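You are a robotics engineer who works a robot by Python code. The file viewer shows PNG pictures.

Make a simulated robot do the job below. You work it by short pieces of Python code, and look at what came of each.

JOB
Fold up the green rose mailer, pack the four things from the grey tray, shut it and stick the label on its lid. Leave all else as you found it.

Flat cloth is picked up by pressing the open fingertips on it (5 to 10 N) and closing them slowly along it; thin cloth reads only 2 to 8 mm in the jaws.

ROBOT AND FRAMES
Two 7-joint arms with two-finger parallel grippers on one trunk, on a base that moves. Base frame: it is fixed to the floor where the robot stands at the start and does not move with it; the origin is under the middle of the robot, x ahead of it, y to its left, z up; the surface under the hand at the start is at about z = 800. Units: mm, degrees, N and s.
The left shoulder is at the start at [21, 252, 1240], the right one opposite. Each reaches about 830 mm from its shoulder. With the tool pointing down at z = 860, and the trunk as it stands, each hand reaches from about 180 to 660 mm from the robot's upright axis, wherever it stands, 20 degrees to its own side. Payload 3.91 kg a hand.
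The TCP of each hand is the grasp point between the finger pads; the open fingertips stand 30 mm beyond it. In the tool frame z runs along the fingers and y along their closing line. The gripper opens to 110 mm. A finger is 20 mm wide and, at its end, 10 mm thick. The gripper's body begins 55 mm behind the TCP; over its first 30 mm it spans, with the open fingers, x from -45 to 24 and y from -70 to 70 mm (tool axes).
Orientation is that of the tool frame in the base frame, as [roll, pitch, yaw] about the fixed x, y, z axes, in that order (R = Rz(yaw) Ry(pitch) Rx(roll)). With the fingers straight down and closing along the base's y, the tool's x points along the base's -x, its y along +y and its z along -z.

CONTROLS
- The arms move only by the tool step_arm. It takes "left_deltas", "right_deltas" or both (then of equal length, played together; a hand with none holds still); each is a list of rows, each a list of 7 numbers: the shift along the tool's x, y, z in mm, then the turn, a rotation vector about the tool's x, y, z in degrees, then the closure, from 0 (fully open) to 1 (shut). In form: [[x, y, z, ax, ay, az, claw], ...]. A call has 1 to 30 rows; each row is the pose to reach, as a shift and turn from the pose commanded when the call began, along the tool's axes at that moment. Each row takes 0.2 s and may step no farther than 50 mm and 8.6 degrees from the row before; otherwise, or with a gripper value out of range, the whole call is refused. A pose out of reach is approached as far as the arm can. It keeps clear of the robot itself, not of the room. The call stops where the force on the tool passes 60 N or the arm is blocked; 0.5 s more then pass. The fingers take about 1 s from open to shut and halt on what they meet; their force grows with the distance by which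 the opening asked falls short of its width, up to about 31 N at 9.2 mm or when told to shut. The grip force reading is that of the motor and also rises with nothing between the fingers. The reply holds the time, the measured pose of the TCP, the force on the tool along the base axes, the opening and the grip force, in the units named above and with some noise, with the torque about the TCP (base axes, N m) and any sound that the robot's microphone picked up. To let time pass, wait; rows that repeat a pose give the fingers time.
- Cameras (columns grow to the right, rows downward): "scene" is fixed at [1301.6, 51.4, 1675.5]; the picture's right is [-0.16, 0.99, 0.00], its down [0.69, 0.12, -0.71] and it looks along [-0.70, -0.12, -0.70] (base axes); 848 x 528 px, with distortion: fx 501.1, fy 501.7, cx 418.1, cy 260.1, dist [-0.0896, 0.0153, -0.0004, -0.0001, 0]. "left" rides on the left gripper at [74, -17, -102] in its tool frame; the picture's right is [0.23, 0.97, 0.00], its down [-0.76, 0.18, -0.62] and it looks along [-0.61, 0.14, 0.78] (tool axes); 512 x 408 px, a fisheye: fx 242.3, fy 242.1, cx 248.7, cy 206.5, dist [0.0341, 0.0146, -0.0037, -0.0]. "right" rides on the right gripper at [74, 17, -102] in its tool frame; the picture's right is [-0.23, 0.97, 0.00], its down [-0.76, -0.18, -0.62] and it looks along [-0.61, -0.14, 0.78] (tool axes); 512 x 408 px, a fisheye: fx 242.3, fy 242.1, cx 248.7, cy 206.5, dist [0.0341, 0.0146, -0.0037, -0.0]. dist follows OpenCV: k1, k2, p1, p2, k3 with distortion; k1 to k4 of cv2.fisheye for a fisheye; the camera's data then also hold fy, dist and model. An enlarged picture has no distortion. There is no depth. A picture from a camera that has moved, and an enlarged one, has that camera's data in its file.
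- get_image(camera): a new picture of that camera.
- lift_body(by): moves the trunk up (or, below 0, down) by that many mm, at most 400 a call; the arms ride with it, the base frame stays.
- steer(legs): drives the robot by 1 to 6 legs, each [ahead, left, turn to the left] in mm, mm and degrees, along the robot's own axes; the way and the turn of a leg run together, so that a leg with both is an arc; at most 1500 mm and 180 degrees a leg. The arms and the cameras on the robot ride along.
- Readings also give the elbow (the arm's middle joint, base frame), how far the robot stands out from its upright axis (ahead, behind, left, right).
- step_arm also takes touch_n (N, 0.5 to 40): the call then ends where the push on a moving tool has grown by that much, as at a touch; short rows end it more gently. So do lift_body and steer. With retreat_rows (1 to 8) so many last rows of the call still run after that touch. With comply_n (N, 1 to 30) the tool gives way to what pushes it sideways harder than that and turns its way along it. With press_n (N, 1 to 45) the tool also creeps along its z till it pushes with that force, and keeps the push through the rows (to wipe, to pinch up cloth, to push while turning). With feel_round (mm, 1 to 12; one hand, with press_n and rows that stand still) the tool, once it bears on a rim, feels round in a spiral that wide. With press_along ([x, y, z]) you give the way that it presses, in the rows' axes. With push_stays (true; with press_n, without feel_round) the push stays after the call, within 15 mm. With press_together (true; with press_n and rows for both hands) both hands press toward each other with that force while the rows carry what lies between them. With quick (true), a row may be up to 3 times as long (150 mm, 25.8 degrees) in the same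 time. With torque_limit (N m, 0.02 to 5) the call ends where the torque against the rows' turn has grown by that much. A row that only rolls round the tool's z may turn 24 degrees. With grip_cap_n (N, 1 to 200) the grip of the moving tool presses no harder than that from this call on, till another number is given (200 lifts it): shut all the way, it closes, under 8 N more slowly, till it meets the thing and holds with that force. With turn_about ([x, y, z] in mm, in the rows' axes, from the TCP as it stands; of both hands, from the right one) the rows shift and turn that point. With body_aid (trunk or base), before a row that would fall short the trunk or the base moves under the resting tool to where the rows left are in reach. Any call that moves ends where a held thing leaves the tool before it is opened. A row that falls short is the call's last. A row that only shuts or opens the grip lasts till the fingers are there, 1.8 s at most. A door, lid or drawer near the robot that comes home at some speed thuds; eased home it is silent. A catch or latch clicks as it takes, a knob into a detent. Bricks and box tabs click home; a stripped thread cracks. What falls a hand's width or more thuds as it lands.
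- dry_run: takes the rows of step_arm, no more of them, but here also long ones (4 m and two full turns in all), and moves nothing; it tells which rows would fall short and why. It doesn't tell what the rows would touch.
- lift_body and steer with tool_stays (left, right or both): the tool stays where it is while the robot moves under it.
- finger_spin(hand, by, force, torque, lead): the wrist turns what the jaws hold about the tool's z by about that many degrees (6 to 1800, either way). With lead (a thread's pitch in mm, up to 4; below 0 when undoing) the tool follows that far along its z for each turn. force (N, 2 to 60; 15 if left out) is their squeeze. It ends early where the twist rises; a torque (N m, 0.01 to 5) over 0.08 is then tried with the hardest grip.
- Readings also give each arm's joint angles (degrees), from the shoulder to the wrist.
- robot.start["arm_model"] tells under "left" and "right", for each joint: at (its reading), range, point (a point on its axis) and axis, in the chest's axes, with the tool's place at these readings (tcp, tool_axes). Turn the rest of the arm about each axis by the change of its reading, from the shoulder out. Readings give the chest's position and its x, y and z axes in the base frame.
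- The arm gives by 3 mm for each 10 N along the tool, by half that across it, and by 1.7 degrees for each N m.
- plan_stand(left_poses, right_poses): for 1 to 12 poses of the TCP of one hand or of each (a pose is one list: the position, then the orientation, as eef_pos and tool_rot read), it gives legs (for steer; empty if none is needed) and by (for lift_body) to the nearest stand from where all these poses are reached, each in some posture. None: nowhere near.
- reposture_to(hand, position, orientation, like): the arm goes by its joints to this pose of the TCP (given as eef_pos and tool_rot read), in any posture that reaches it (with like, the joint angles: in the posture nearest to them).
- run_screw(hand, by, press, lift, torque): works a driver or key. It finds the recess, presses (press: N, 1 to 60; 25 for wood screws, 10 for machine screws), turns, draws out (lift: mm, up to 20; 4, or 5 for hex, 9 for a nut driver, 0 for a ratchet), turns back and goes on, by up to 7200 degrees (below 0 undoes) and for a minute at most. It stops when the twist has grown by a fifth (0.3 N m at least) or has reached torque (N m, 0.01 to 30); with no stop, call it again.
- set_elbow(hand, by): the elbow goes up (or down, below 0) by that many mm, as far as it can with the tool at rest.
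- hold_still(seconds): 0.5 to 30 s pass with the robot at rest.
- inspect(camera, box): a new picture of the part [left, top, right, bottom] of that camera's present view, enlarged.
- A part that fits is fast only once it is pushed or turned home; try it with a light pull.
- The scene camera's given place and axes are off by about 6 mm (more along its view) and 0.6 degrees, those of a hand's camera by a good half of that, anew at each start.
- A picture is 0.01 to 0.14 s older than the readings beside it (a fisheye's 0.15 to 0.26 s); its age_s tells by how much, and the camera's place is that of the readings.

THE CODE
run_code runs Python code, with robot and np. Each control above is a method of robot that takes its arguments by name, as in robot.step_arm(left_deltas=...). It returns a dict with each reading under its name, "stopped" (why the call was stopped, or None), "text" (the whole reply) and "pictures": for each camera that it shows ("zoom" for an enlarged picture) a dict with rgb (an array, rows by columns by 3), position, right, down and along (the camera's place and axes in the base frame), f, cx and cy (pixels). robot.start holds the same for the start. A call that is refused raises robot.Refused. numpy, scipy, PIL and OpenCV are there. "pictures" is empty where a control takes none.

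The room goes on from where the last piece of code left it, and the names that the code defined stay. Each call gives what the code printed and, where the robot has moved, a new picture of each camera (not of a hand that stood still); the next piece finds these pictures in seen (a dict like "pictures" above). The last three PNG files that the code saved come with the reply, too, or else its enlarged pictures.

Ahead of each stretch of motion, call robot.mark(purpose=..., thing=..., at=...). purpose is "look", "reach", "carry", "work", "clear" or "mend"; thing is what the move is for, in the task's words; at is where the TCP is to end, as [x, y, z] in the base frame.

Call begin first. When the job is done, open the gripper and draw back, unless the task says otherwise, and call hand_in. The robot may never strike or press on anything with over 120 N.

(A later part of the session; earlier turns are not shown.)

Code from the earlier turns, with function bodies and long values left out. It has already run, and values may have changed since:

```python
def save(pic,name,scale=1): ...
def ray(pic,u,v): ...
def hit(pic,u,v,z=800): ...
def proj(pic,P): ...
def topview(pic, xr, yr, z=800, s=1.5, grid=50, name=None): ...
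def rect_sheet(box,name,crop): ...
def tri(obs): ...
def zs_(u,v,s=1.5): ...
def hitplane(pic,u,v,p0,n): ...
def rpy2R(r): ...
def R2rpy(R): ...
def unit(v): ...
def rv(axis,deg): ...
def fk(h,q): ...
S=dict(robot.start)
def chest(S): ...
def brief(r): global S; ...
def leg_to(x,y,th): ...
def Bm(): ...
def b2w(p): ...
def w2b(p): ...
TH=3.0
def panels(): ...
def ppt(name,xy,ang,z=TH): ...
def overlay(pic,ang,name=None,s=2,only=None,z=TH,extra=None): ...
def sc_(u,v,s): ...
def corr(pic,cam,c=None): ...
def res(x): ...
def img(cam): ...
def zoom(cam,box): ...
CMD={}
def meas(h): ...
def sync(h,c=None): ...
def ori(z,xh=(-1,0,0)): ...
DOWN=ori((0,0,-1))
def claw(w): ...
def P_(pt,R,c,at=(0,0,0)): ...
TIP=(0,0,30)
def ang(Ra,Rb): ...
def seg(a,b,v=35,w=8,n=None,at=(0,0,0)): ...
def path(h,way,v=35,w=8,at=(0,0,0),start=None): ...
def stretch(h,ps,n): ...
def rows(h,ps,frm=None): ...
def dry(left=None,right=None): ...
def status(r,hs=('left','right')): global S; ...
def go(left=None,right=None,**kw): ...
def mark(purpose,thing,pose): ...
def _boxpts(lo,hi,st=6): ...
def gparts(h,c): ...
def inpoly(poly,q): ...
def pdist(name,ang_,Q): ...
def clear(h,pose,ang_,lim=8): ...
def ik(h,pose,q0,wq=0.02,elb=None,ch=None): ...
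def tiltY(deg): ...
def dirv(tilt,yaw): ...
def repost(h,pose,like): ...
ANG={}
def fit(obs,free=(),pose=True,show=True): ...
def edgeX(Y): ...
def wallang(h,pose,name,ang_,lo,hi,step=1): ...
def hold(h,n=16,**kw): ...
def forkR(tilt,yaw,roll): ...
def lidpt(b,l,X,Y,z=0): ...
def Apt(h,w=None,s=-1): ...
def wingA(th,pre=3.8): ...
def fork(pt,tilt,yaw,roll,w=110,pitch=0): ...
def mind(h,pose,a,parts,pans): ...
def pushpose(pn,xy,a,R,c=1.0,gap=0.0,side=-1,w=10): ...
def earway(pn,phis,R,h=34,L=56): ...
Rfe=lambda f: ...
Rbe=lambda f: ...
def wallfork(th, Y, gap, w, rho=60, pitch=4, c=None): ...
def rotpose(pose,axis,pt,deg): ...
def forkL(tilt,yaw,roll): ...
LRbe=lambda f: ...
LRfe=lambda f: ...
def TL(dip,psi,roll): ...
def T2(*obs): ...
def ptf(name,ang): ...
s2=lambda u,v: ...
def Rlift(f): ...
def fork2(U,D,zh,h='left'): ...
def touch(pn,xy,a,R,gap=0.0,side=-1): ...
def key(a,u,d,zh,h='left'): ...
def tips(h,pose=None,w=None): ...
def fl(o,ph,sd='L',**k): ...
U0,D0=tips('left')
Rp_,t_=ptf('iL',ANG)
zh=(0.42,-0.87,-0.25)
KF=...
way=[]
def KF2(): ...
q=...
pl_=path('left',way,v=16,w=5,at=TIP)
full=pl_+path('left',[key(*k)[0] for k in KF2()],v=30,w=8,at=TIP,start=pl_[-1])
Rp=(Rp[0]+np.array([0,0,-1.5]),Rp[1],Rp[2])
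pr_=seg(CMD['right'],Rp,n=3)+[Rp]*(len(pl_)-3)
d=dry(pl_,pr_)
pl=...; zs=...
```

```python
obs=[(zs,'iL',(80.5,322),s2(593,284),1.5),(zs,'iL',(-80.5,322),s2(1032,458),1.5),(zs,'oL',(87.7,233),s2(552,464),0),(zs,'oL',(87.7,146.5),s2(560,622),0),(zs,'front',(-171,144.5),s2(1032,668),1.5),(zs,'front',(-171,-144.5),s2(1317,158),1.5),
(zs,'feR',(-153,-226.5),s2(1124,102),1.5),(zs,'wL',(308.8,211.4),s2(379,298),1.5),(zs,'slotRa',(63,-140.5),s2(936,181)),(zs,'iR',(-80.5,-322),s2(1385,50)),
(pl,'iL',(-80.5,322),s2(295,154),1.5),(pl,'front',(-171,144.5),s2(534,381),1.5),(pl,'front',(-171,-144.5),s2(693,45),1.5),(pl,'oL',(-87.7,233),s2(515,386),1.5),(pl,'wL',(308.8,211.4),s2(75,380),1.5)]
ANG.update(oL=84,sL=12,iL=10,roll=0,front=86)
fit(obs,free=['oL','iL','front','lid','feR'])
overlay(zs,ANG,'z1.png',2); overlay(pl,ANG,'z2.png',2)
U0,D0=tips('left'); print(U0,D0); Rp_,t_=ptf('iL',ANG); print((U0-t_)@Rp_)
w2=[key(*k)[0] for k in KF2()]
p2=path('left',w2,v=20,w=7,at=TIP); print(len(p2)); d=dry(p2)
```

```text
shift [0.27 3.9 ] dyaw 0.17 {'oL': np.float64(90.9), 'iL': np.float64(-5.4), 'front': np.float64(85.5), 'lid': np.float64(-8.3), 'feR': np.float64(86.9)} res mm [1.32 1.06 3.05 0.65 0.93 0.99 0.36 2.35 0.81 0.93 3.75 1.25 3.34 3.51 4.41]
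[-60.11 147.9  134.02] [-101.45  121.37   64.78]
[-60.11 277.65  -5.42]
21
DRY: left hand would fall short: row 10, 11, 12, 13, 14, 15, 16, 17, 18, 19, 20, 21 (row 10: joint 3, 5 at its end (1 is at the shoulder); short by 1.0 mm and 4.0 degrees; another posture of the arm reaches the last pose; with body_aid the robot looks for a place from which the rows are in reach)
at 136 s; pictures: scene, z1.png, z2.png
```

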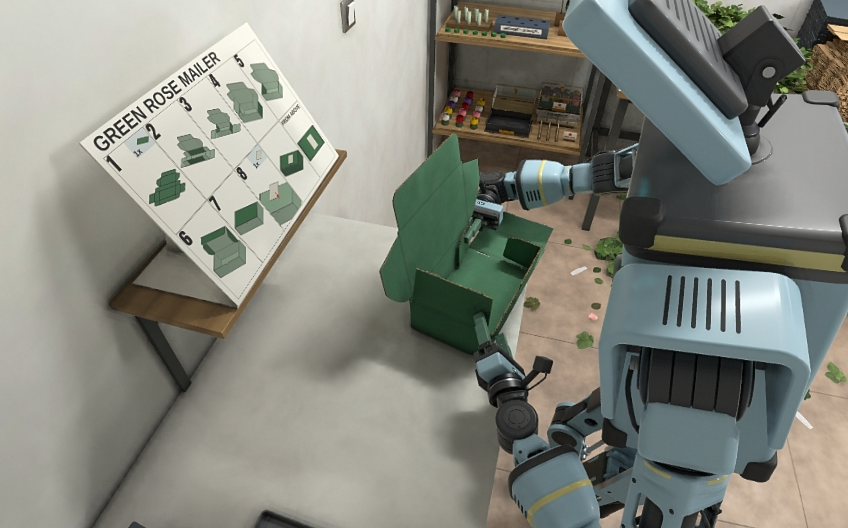

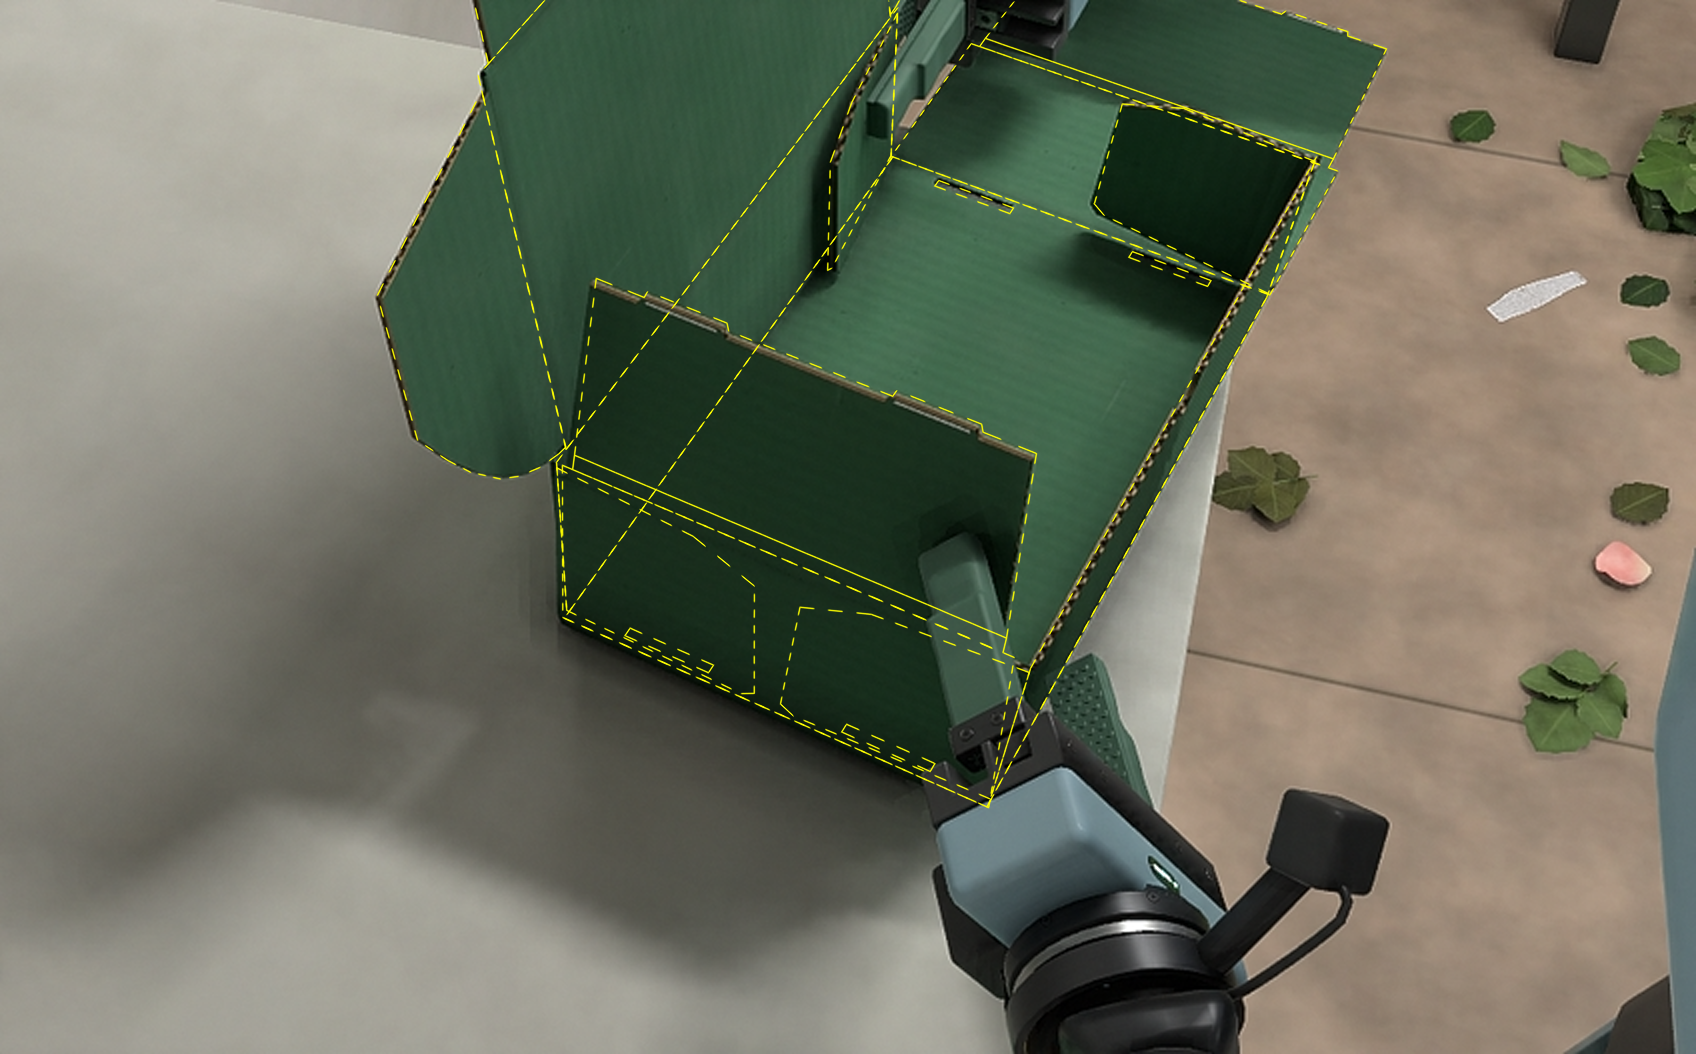

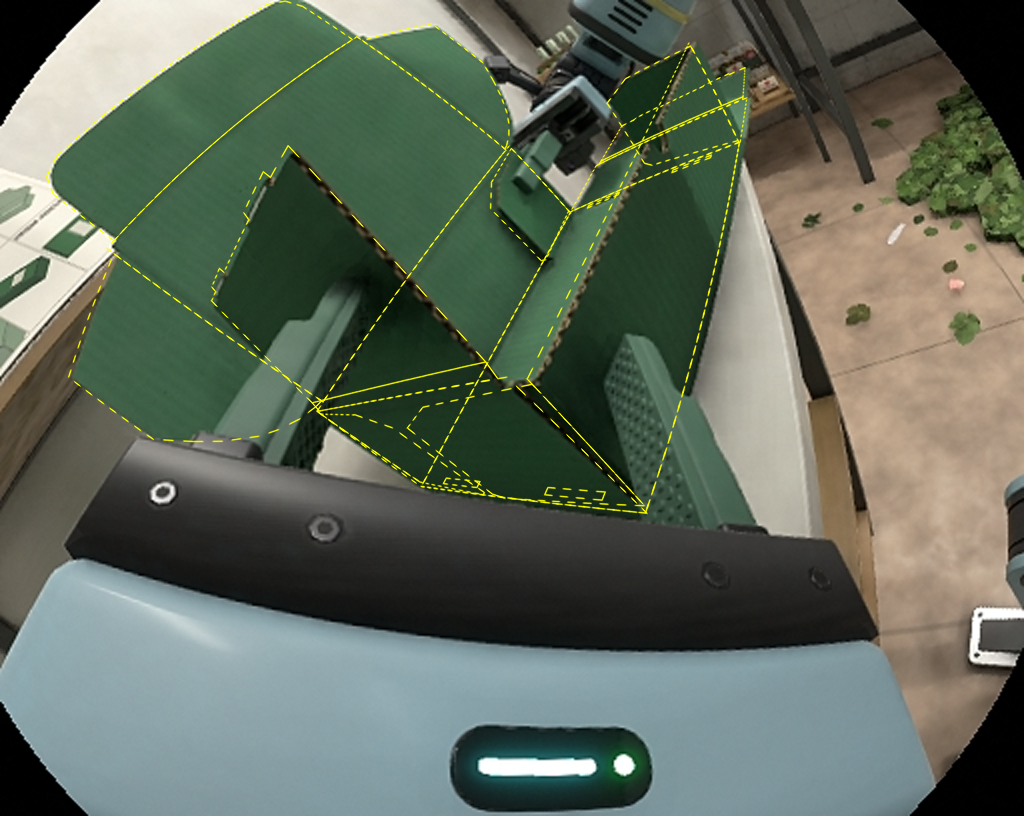

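```python
q0=np.array(S['left_joint angles']); cp,cR=chest(S); pp=fk('left',q0)[2]; E=w2b(cp+cR@pp[3]); W=w2b(cp+cR@pp[5]); print(E,W,unit(W-E))
import io,contextlib
def quiet(f,*a,**k):
    with contextlib.redirect_stdout(io.StringIO()): return f(*a,**k)
def variant(zs_):
    return [key(a,u,d,z)[0] for (a,u,d,_),z in zip(KF2(),zs_)]
base_=[k[3] for k in KF2()]
V={'a':[(0.6,-0.6,-0.45),(0.5,-0.6,-0.6),(0.35,-0.55,-0.75),(0.2,-0.5,-0.85)]+base_[4:],
   'b':[(0.75,-0.5,-0.45),(0.6,-0.5,-0.6),(0.45,-0.5,-0.75),(0.3,-0.45,-0.85),(0.2,-0.4,-0.88),(0.15,-0.4,-0.9)]+base_[6:],
   'c':[(0.4,-0.85,-0.3),(0.2,-0.85,-0.45),(0.05,-0.8,-0.55),(0.0,-0.65,-0.75)]+base_[4:]}
for k,z in V.items():
    w2=variant(z); p2=path('left',w2,v=20,w=7,at=TIP); d=quiet(dry,p2); print(k,len(p2),d['text'][:260])
    q=q0
    for p in w2:
        q,e,el=ik('left',p,q,elb=800+E[2]); print('   ',(Bm().T@p[1])[:,2],np.round(q),el)
```

```text
[-438.97  513.27  154.32] [-206.6   315.99  105.55] [ 0.75 -0.64 -0.16]
a 22 left hand would fall short: row 9, 10, 11, 12, 13, 14, 15, 16, 17, 18, 19, 20, 21, 22 (row 9: joint 3, 5 at its end (1 is at the shoulder); short by 6.0 mm and 8.0 degrees; another posture of the arm reaches the last pose; with body_aid the robot looks for a p
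    [ 0.68 -0.62 -0.38] [ 12.  38. -61. 134. 162.  38. -30.] [-366.83  540.2   161.31]
    [ 0.53 -0.62 -0.57] [  78.   34. -122.  135.  164.   57.   10.] [-124.39  541.26  303.12]
    [ 0.38 -0.58 -0.72] [ 108.   12. -147.  133.  164.   51.   44.] [-41.69 436.01 443.42]
    [ 0.23 -0.52 -0.82] [ 112.   13. -147.  128.  164.   32.   47.] [-43.1  436.91 466.87]
    [ 0.02 -0.47 -0.88] [ 117.   11. -147.  120.  164.    7.   46.] [-44.35 426.96 494.86]
    [-0.02 -0.42 -0.91] [ 40.  24. -56. 120.  51. -90.  88.] [-215.1   477.85  167.39]
    [ 0.01 -0.41 -0.91] [ 37.  21. -53. 119.  47. -93.  73.] [-224.56  460.71  155.3 ]
    [ 0.   -0.28 -0.96] [  39.   17.  -54.  116.   42. -100.   66.] [-212.11  440.13  154.78]
    [ 0.   -0.13 -0.99] [  40.   13.  -56.  114.   37. -109.   64.] [-202.64  420.01  154.67]
b 25 left hand would fall short: row 9, 10, 11, 12, 13, 14, 15, 16, 17, 18, 19, 20, 21, 22, 23, 24, 25 (row 9: joint 5 at its end (1 is at the shoulder); short by 4.0 mm and 7.0 degrees; another posture of the arm reaches the last pose; with body_aid the robot look
    [ 0.77 -0.49 -0.41] [ 15.  35. -69. 135. 149.  52. -22.] [-353.86  523.86  151.26]
    [ 0.63 -0.52 -0.58] [  58.   35. -105.  136.  164.   68.   -8.] [-178.84  537.62  231.28]
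    [ 0.45 -0.5  -0.74] [ 105.   12. -147.  134.  164.   59.   42.] [-40.7  431.45 428.67]
    [ 0.3  -0.44 -0.85] [ 109.   13. -147.  129.  164.   39.   44.] [-42.54 438.19 453.21]
    [ 0.17 -0.36 -0.92] [ 114.   12. -147.  123.  164.   19.   41.] [-44.25 435.79 480.16]
    [ 0.13 -0.35 -0.93] [ 116.   11. -147.  120.  164.   10.   32.] [-43.94 427.32 492.01]
    [ 0.01 -0.41 -0.91] [ 41.  23. -57. 119.  49. -90.  76.] [-211.68  473.56  167.39]
    [ 0.   -0.28 -0.96] [  39.   17.  -55.  116.   42. -100.   66.] [-211.22  441.02  155.53]
    [ 0.   -0.13 -0.99] [  40.   13.  -56.  114.   37. -109.   64.] [-202.57  420.08  154.73]
c 21 left hand would fall short: row 12, 13, 14, 15, 16, 17, 18, 19, 20, 21 (row 12: joint 3, 5 at its end (1 is at the shoulder); short by 5.0 mm and 7.0 degrees; another posture of the arm reaches the last pose; with body_aid the robot looks for a place from whic
    [ 0.43 -0.86 -0.27] [  2.  33. -37. 126.  63. -30.  73.] [-409.15  515.39  149.43]
    [ 0.23 -0.88 -0.42] [ 14.  34. -42. 125.  64. -45.  79.] [-347.79  527.14  153.53]
    [ 0.07 -0.83 -0.55] [ 23.  32. -45. 121.  67. -58.  83.] [-304.56  518.01  154.13]
    [ 0.03 -0.68 -0.73] [ 29.  28. -49. 123.  56. -72.  97.] [-270.22  500.39  153.97]
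    [ 0.02 -0.47 -0.88] [ 35.  24. -53. 123.  47. -89.  98.] [-240.39  477.34  154.61]
    [-0.02 -0.42 -0.91] [ 36.  21. -52. 120.  48. -94.  85.] [-228.42  464.35  154.8 ]
    [ 0.01 -0.41 -0.91] [ 37.  20. -52. 119.  46. -93.  73.] [-225.42  459.8   154.54]
    [ 0.   -0.28 -0.96] [  39.   17.  -54.  116.   42. -100.   66.] [-212.17  440.07  154.73]
    [ 0.   -0.13 -0.99] [  40.   13.  -56.  114.   37. -109.   64.] [-202.64  420.01  154.67]
at 136 s; pictures: scene
```

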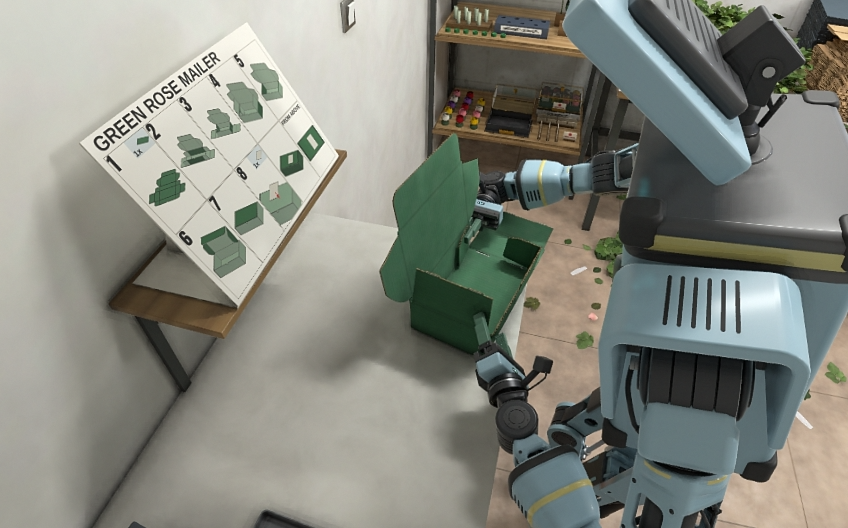

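```python
V={'d':[(0.22,-0.96,-0.12),(0.08,-0.93,-0.33),(0.0,-0.85,-0.5),(-0.05,-0.72,-0.68),(-0.1,-0.55,-0.82),(-0.08,-0.45,-0.88)]+base_[6:],
   'e':[(0.1,-0.98,-0.05),(0.0,-0.95,-0.28),(-0.08,-0.87,-0.45),(-0.15,-0.75,-0.62),(-0.2,-0.58,-0.78),(-0.2,-0.48,-0.85),(-0.15,-0.4,-0.9),(-0.1,-0.28,-0.95),(-0.05,-0.13,-1)],
   'f':[(0.3,-0.93,-0.2),(0.12,-0.9,-0.38),(0.0,-0.85,-0.5),(-0.05,-0.72,-0.68),(-0.1,-0.55,-0.82),(-0.08,-0.45,-0.88)]+base_[6:]}
for k,z in V.items():
    w2=variant(z); p2=path('left',w2,v=20,w=7,at=TIP); d=quiet(dry,p2); print(k,len(p2),d['text'][:200])
    q=q0
    for p,kf in zip(w2,KF2()):
        q,e,el=ik('left',p,q); print('   ',(Bm().T@p[1])[:,2],np.round(q),el,clear('left',p,kf[0],3))
```

```text
d 21 every row is in reach
    [ 0.22 -0.97 -0.13] [ 14.  39. -45. 115. 109. -32.  38.] [-350.99  547.64  166.84] ['f+-front 0', 'f--iL 0']
    [ 0.09 -0.94 -0.32] [ 25.  40. -51. 117.  91. -39.  61.] [-305.9   553.59  177.52] ['f+-front 0', 'f--iL 0']
    [ 0.   -0.86 -0.5 ] [ 32.  37. -54. 118.  78. -49.  79.] [-272.15  545.31  181.25] ['f+-front 0', 'f+-oL 2', 'f--iL 0']
    [-0.04 -0.73 -0.68] [ 38.  34. -58. 119.  68. -62.  95.] [-240.13  530.03  183.98] ['f+-front 0', 'f+-feL 2', 'f+-oL 1', 'f--iL 0']
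    [-0.11 -0.55 -0.83] [ 46.  31. -63. 118.  65. -75.  98.] [-201.55  516.47  197.25] ['f--iL 0']
    [-0.09 -0.44 -0.89] [ 51.  29. -67. 118.  62. -80.  91.] [-178.34  506.71  208.01] ['f--iL 0']
    [ 0.01 -0.41 -0.91] [ 53.  29. -71. 119.  55. -79.  84.] [-170.93  504.55  212.77] ['f+-feL 2', 'f+-oL 0', 'f--iL 0']
    [ 0.   -0.28 -0.96] [ 57.  25. -75. 116.  54. -85.  79.] [-149.23  487.47  221.96] ['f+-feL 2', 'f+-oL 0', 'f--iL 0']
    [ 0.   -0.13 -0.99] [ 61.  22. -78. 114.  54. -93.  80.] [-131.68  468.81  229.65] ['f+-feL 2', 'f+-oL 0', 'f--feL 3', 'f--sL 0', 'f--iL 0']
e 23 every row is in reach
    [ 0.11 -0.99 -0.04] [ 15.  35. -42. 108. 118. -44.  29.] [-344.61  530.87  156.05] ['f+-front 0', 'f--iL 0']
    [ 0.01 -0.96 -0.27] [ 25.  38. -50. 112. 101. -44.  51.] [-301.32  545.93  172.91] ['f+-front 0', 'f+-oL 3', 'f--iL 0']
    [-0.07 -0.89 -0.45] [ 33.  37. -55. 113.  89. -51.  70.] [-265.74  543.08  182.02] ['f+-front 0', 'f+-feL 2', 'f+-oL 1', 'f--iL 0']
    [-0.13 -0.78 -0.61] [ 40.  34. -59. 114.  79. -60.  86.] [-233.44  532.86  189.4 ] ['f+-front 0', 'f+-feL 1', 'f+-oL 0', 'f--iL 0']
    [-0.2  -0.59 -0.78] [ 48.  32. -64. 114.  74. -73.  92.] [-195.65  521.21  204.68] ['f--iL 0']
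    [-0.2  -0.48 -0.85] [ 53.  29. -67. 112.  72. -78.  85.] [-170.47  508.66  215.97] ['f--iL 0']
    [-0.14 -0.44 -0.89] [ 56.  28. -70. 113.  68. -78.  77.] [-160.03  502.86  221.47] ['f+-feL 2', 'f+-oL 0', 'f--iL 0']
    [-0.1  -0.29 -0.95] [ 60.  25. -75. 112.  62. -84.  76.] [-139.45  485.3   230.8 ] ['f+-feL 2', 'f+-oL 0', 'f--iL 0']
    [-0.05 -0.13 -0.99] [ 63.  21. -79. 112.  58. -91.  80.] [-124.2  468.6  238.2] ['f+-feL 2', 'f+-oL 0', 'f--feL 3', 'f--sL 0', 'f--iL 0']
f 20 every row is in reach
    [ 0.3  -0.93 -0.2 ] [ 12.  39. -45. 120.  91. -27.  54.] [-363.46  548.51  167.07] ['f+-front 0', 'f--iL 0']
    [ 0.14 -0.92 -0.36] [ 21.  38. -48. 120.  81. -40.  69.] [-319.06  548.09  170.78] ['f+-front 0', 'f--iL 0']
    [ 0.   -0.86 -0.5 ] [ 30.  36. -52. 118.  77. -52.  79.] [-279.37  538.95  174.18] ['f+-front 0', 'f+-oL 2', 'f--iL 0']
    [-0.04 -0.73 -0.68] [ 36.  33. -55. 119.  67. -64.  94.] [-246.97  524.15  176.82] ['f+-front 0', 'f+-feL 2', 'f+-oL 1', 'f--iL 0']
    [-0.11 -0.55 -0.83] [ 44.  30. -60. 118.  64. -77.  97.] [-207.87  511.45  189.83] ['f--iL 0']
    [-0.09 -0.44 -0.89] [ 49.  28. -65. 118.  61. -82.  90.] [-184.3   502.45  200.59] ['f--iL 0']
    [ 0.01 -0.41 -0.91] [ 51.  28. -68. 119.  54. -81.  83.] [-176.86  500.95  205.49] ['f+-feL 2', 'f+-oL 0', 'f--iL 0']
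    [ 0.   -0.28 -0.96] [ 55.  25. -73. 116.  53. -86.  78.] [-154.92  484.52  214.69] ['f+-feL 2', 'f+-oL 0', 'f--iL 0']
    [ 0.   -0.13 -0.99] [ 59.  21. -76. 114.  52. -94.  79.] [-137.23  466.4   222.33] ['f+-feL 2', 'f+-oL 0', 'f--feL 3', 'f--sL 0', 'f--iL 0']
at 136 s; pictures: scene
```

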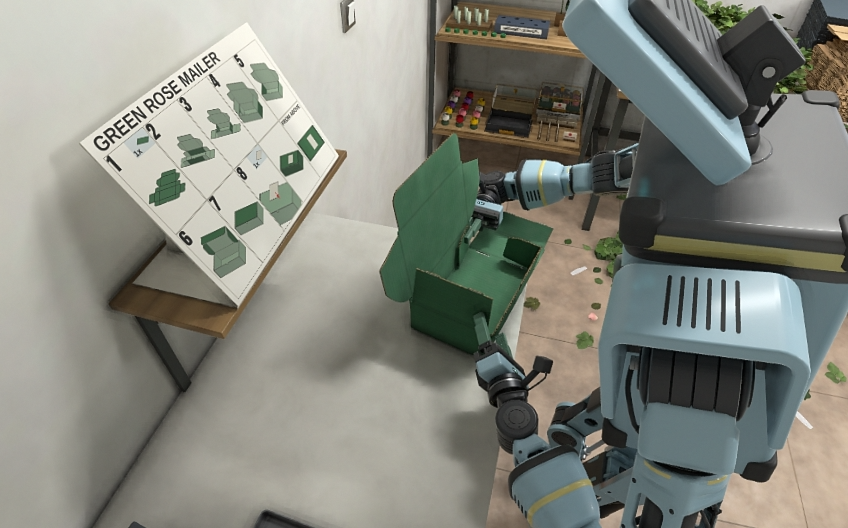

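```python
Z2=[(0.24,-0.95,-0.14),(0.1,-0.93,-0.33),(0.05,-0.85,-0.5),(0.03,-0.72,-0.68),(-0.06,-0.55,-0.82),(-0.06,-0.45,-0.88)]+base_[6:]
K=[(a,u,(d[0],d[1],-2) if d[0]=='front' else d,z) for (a,u,d,_),z in zip(KF2(),Z2)]
w2=[key(*k)[0] for k in K]
d=dry(path('left',w2,v=20,w=7,at=TIP))
p2=path('left',w2[:4],v=16,w=6,at=TIP); print(len(p2))
if 'every row' in d['text']:
    mark('work','fold the left inner wall down over the ears',p2[-1])
    r=go(p2)
    print(np.array(S['right_contact_force'])@Bm(),np.array(S['left_ft_torque'])@Bm(),tips('left'))
    pl=img('left'); pr=img('right'); zs=zoom('scene',[340,220,580,400]); save(zs,'z1.png',2); save(pl,'z2.png',2)
```

```text
DRY: every row is in reach
13
t=138.9 stopped: None {"left joints allow a turn about the tool's z of": [360.0, -100.0]}
   left tcp(box) [-78.65 136.07  90.7 ] tip [-78.5  115.1   69.25] F(box) [0.   0.85 3.  ] w 58.1 g 1.0 dev [-1.46 -0.21  0.2 ] 0.4 q [ 46.  37. -68. 121.  64. -56. 103.]
[-0.56 -1.06  4.9 ] [-0.03 -0.09  0.01] (array([-56.56,  96.56,  87.53]), array([-100.44,  133.64,   50.97]))
at 139 s; pictures: scene, left, z1.png, z2.png
```

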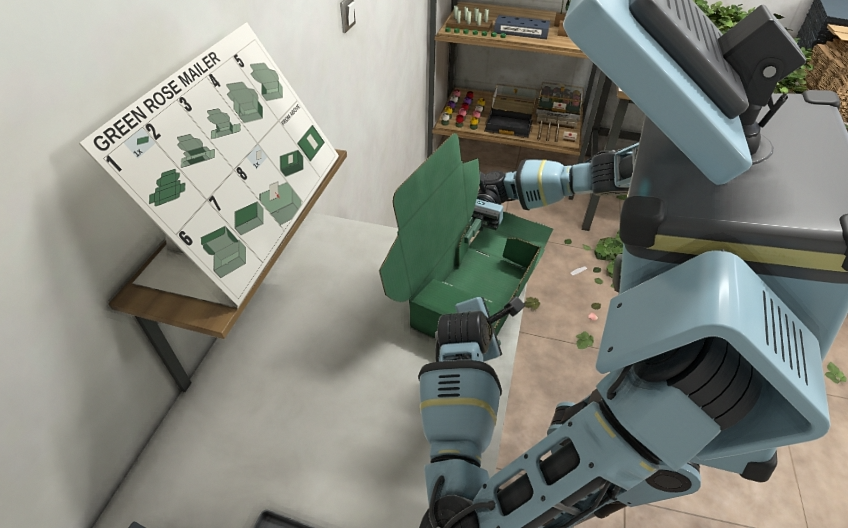

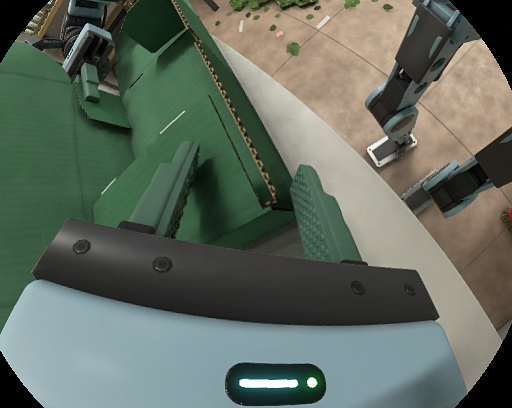

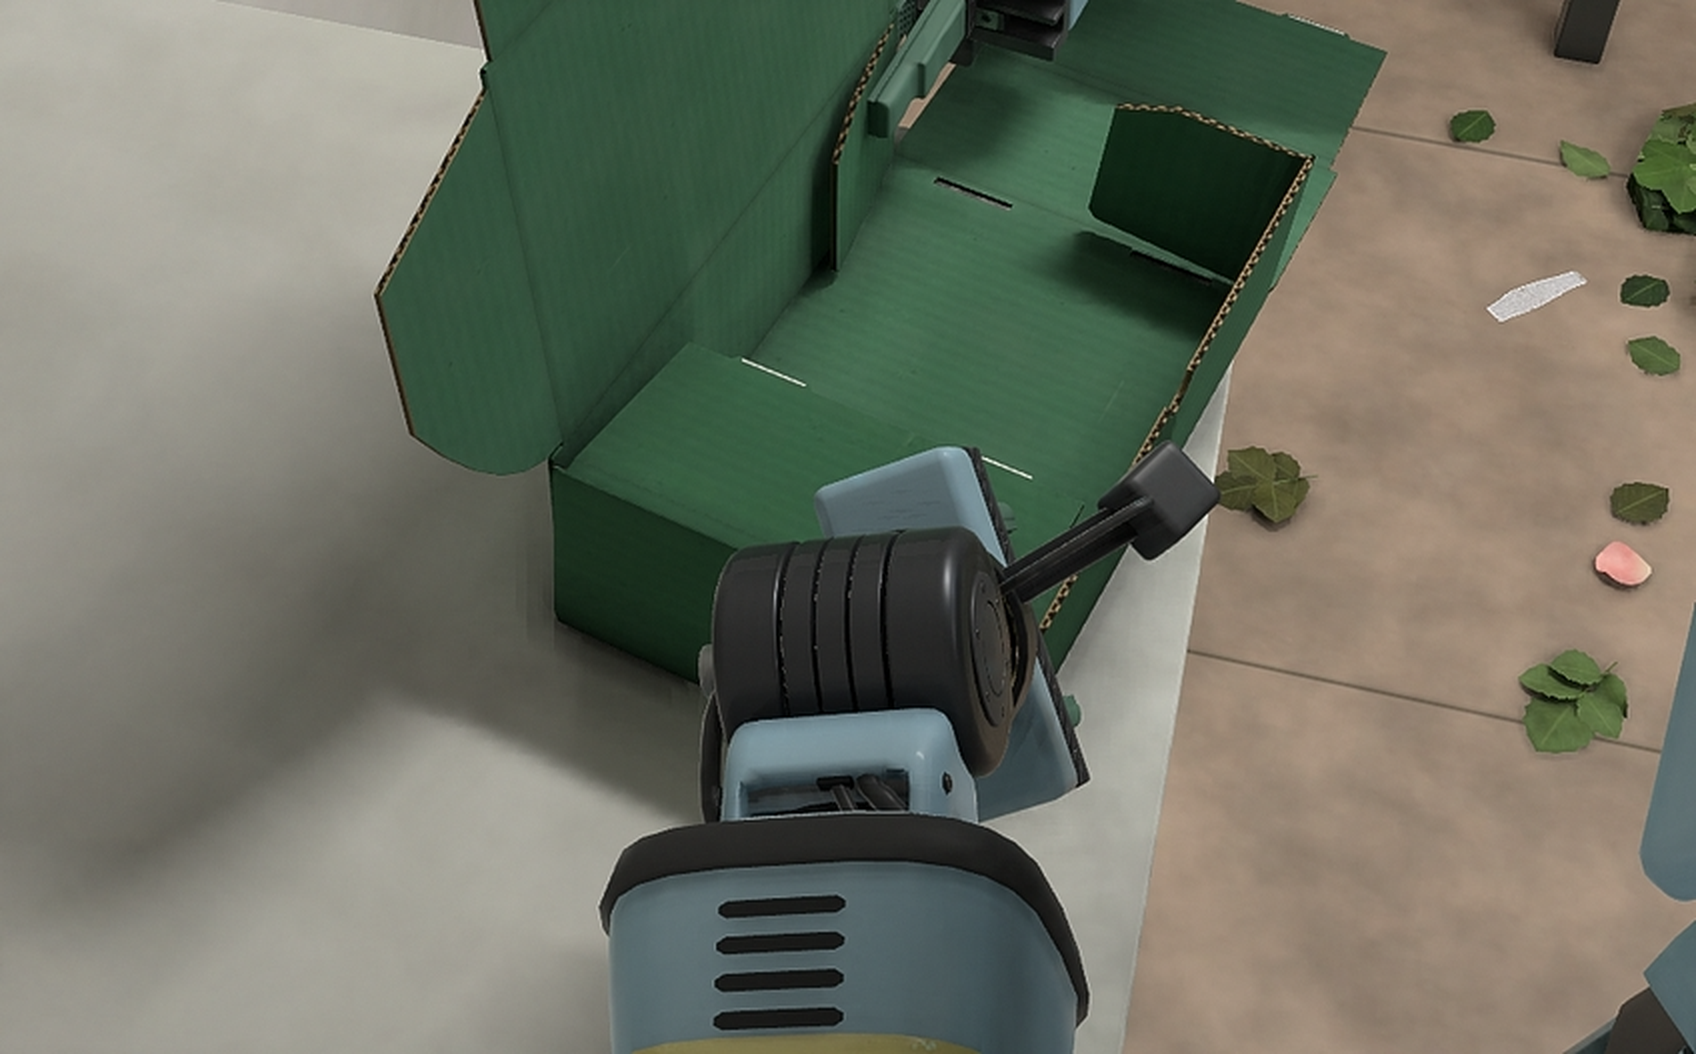

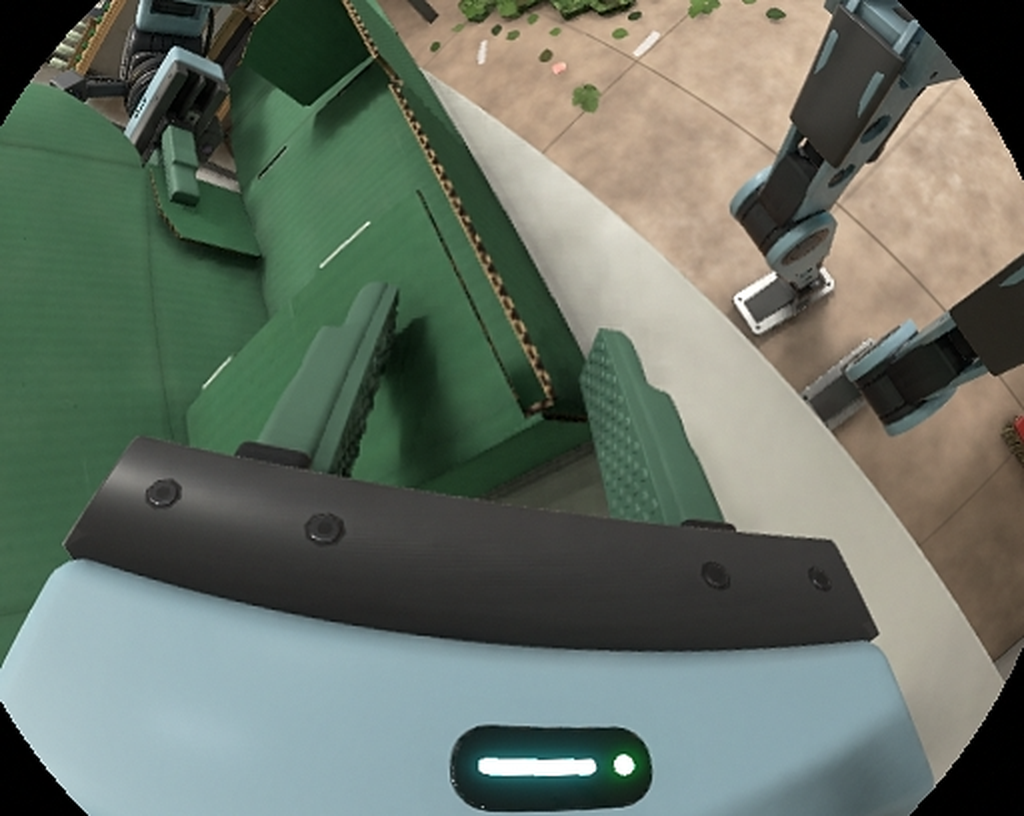

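```python
obs=[(zs,'iL',(80.5,322),s2(690,343),0),(zs,'oL',(87.7,233),s2(551,462),0),(zs,'oL',(87.7,146.5),s2(556,620),0),(zs,'front',(-171,-144.5),s2(1311,157),1.5),(zs,'slotRa',(63,-140.5),s2(935,180)),(zs,'iR',(-80.5,-322),s2(1386,52)),
(pl,'iL',(-80.5,322),s2(418,190),0),(pl,'front',(-171,144.5),s2(549,403),1.5),(pl,'iL',(80.5,322),s2(187,407),0)]
ANG.update(oL=90,sL=60,iL=50,feL=90,beL=90)
fit(obs,free=['oL','iL','front'])
K=[(a,u,d,z) for (a,u,d,_),z in zip(KF2(),Z2)]
w3=[key(*k)[0] for k in K[4:]]
mid=key(fl(90,166,front=86),('iL',(-55,284),0),('oL',(-55,188),0),(0,-0.1,-1))[0]
Rv=rv([1,0,0],-2)@DOWN
last=P_((-55,144.6,44),Rv,claw(13),TIP)
p3=path('left',w3[:-1]+[mid,last],v=16,w=6,at=TIP); print(len(p3))
p3+=[(last[0],last[1],1.0)]*3
d=dry(p3)
if 'every row' in d['text']:
    mark('work','press the left inner wall against the ears',p3[-1])
    r=go(p3,grip_cap_n=18); print(r['text'])
    print(np.array(S['right_contact_force'])@Bm(),np.array(S['left_ft_torque'])@Bm(),tips('left'))
    pl=img('left'); pr=img('right'); zs=zoom('scene',[340,220,580,400]); save(zs,'z1.png',2); save(pl,'z2.png',2)
```

```text
shift [1.34 0.1 ] dyaw -0.32 {'oL': np.float64(93.6), 'iL': np.float64(43.0), 'front': np.float64(87.2)} res mm [1.01 2.91 0.85 0.53 0.92 1.3  1.47 0.68 1.79]
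15
DRY: every row is in reach
t=142.7 stopped: None {'left_mean force': [-5.47, 3.35, 8.59], 'right_mean force': [1.71, -0.24, 5.38], "left joints allow a turn about the tool's z of": [270.0, -110.0]}
   left tcp(box) [-55.29 143.98  78.  ] tip [-55.15 142.62  48.03] F(box) [-1.16 -6.53  7.9 ] w 20.0 g 18.7 dev [-0.29 -1.66  4.02] 0.8 q [ 69.  19. -86. 112.  58. -91.  85.]
clock: 142.7
left_eef_pos: [672.1, 74.6, 878.3]
left_tool_rot: [-177.4, 0.3, 68.8]
left_contact_force: [-5.7, 3.4, 7.9]
left_mean force: [-5.47, 3.35, 8.59]
left_ft_torque: [-0.02, 0.43, -0.2]
left_width: 20.0
left_grip_force: 18.7
left_joint angles: [68.8, 19.4, -86.4, 111.8, 57.7, -91.4, 84.6]
left_elbow: [983.4, 12.9, 1063.3]
right_eef_pos: [364.3, 38.1, 864.1]
right_tool_rot: [-131.4, -85.7, -67.1]
right_contact_force: [1.2, -0.1, 5.2]
right_mean force: [1.71, -0.24, 5.38]
right_ft_torque: [-0.01, -0.13, -0.05]
right_width: 8.0
right_grip_force: 23.9
right_joint angles: [34.7, 39.9, -33.9, 60.7, 138.7, -82.9, 72.3]
right_elbow: [263.0, 363.8, 1000.2]
left joints allow a turn about the tool's z of: [270.0, -110.0]
trunk travel left (down, up): [-493.0, 21.0]
robot x, y, heading: [741.6, 383.7, -105.9]
stands out: [489.0, 280.0, 390.0, 532.0]
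chest position: [738.9, 382.1, 1244.4]
chest axes: [[-0.2645, -0.9403, -0.214], [0.9626, -0.2708, 0.0003], [-0.0582, -0.2059, 0.9768]]
[-0.33  1.16  5.2 ] [-0.4  -0.17 -0.2 ] (array([-55.27, 127.64,  48.71]), array([-55.02, 157.61,  47.35]))
at 143 s; pictures: scene, left, z1.png, z2.png
```

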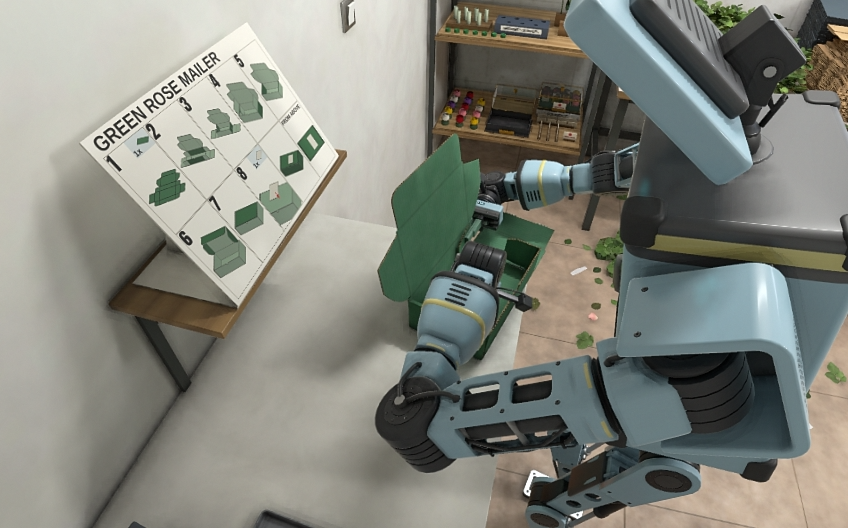

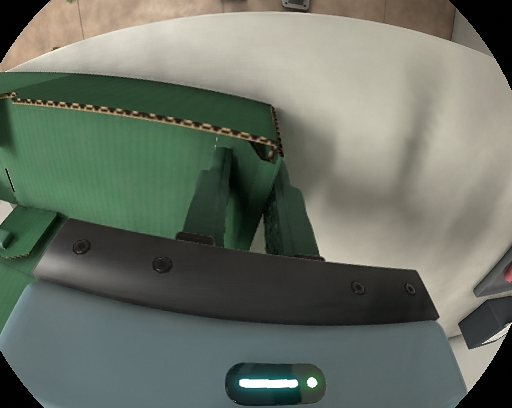

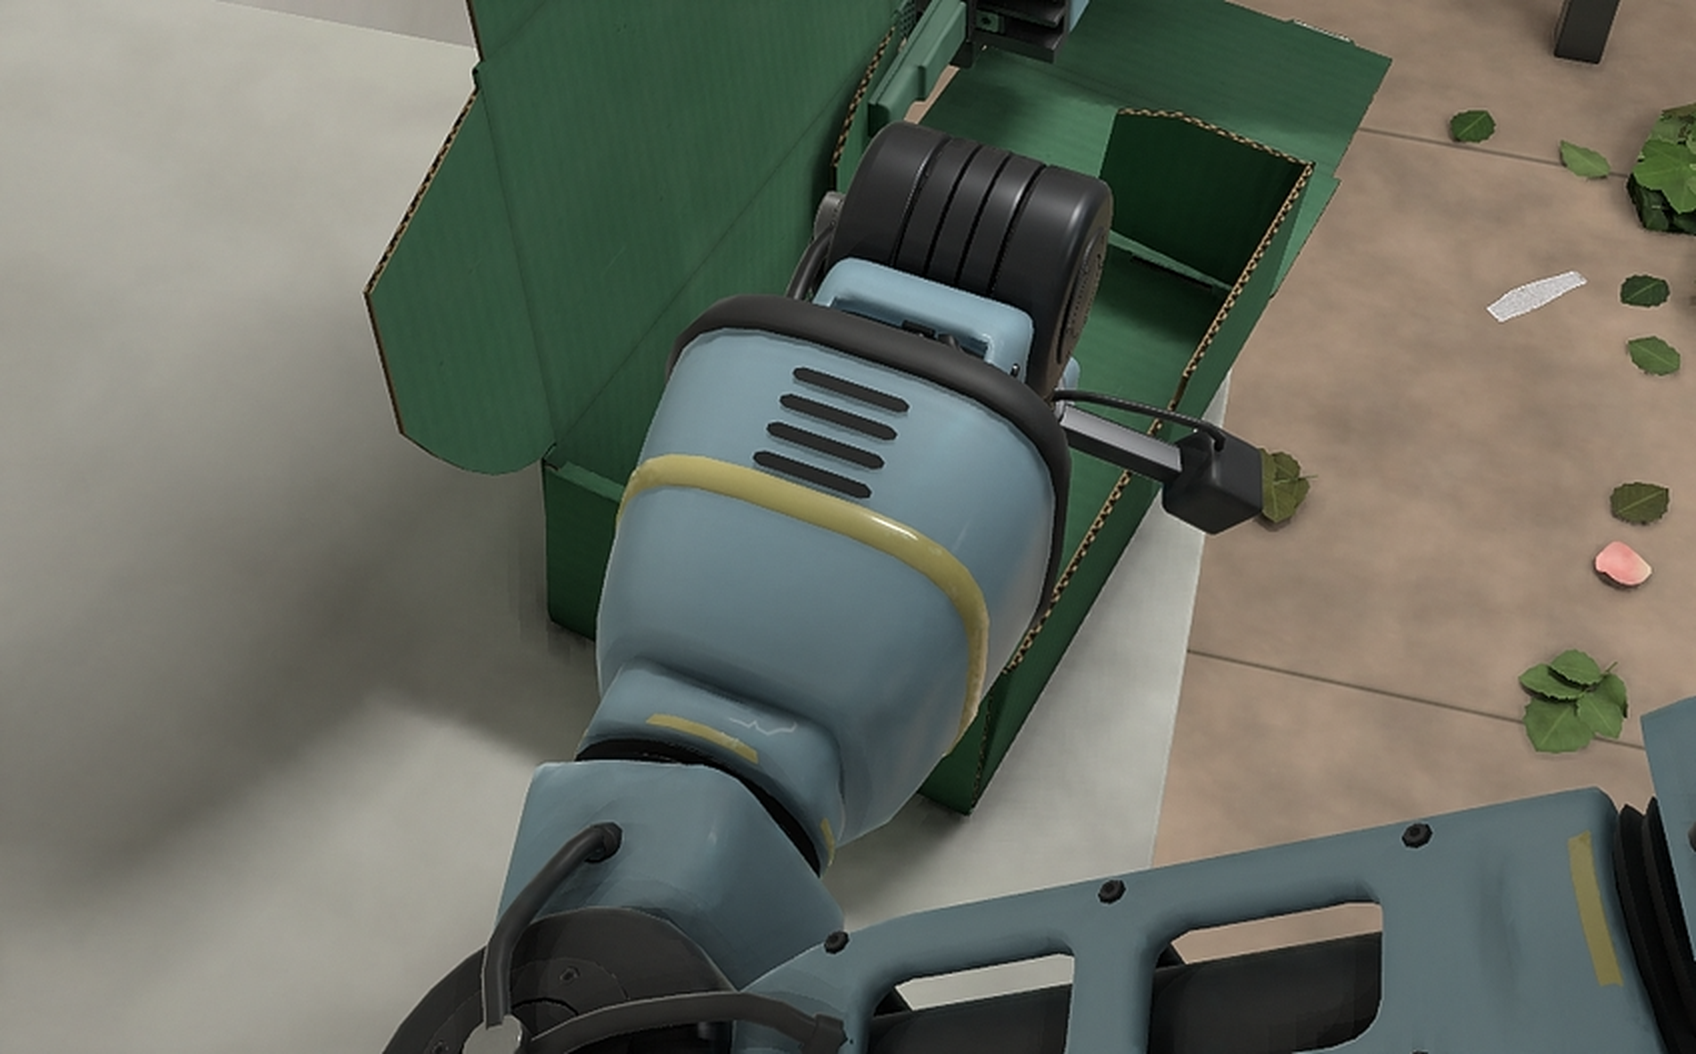

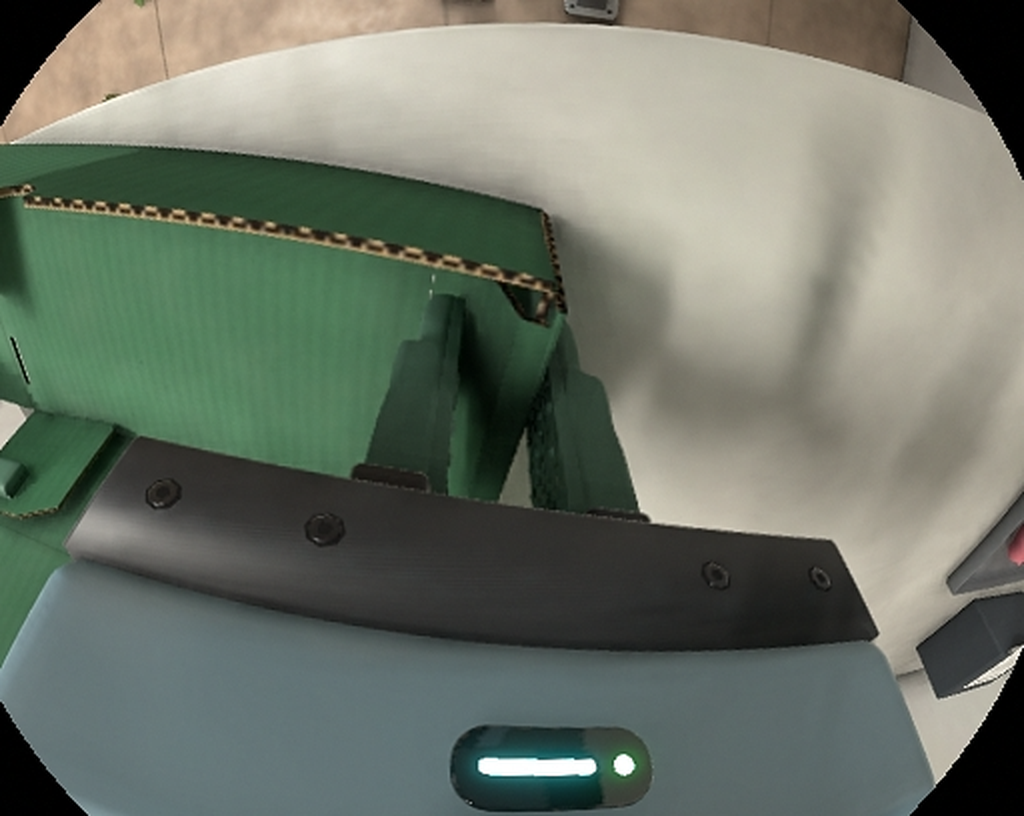

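```python
zl=zoom('left',[190,95,310,190]); save(zl,'z1.png',2); zr=zoom('right',[60,80,260,260]); save(zr,'z2.png',2)
for uv in [(432,277),(431,298),(545,208),(553,293),(543,322),(563,310)]: print(uv,w2b(hit(pl,*s2(*uv),803.3)),w2b(hit(pl,*s2(*uv),888)))
```

```text
(432, 277) [-50.52 119.61   3.  ] [-88.01 127.14  87.7 ]
(431, 298) [-41.48 120.67   3.  ] [-83.36 127.68  87.7 ]
(545, 208) [-87.15 154.66   3.  ] [-106.86  145.17   87.7 ]
(553, 293) [-55.2 166.8   3. ] [-90.42 151.42  87.7 ]
(543, 322) [-41.83 166.52   3.  ] [-83.54 151.28  87.7 ]
(563, 310) [-49.11 172.74   3.  ] [-87.29 154.48  87.7 ]
at 143 s; pictures: z1.png, z2.png
```

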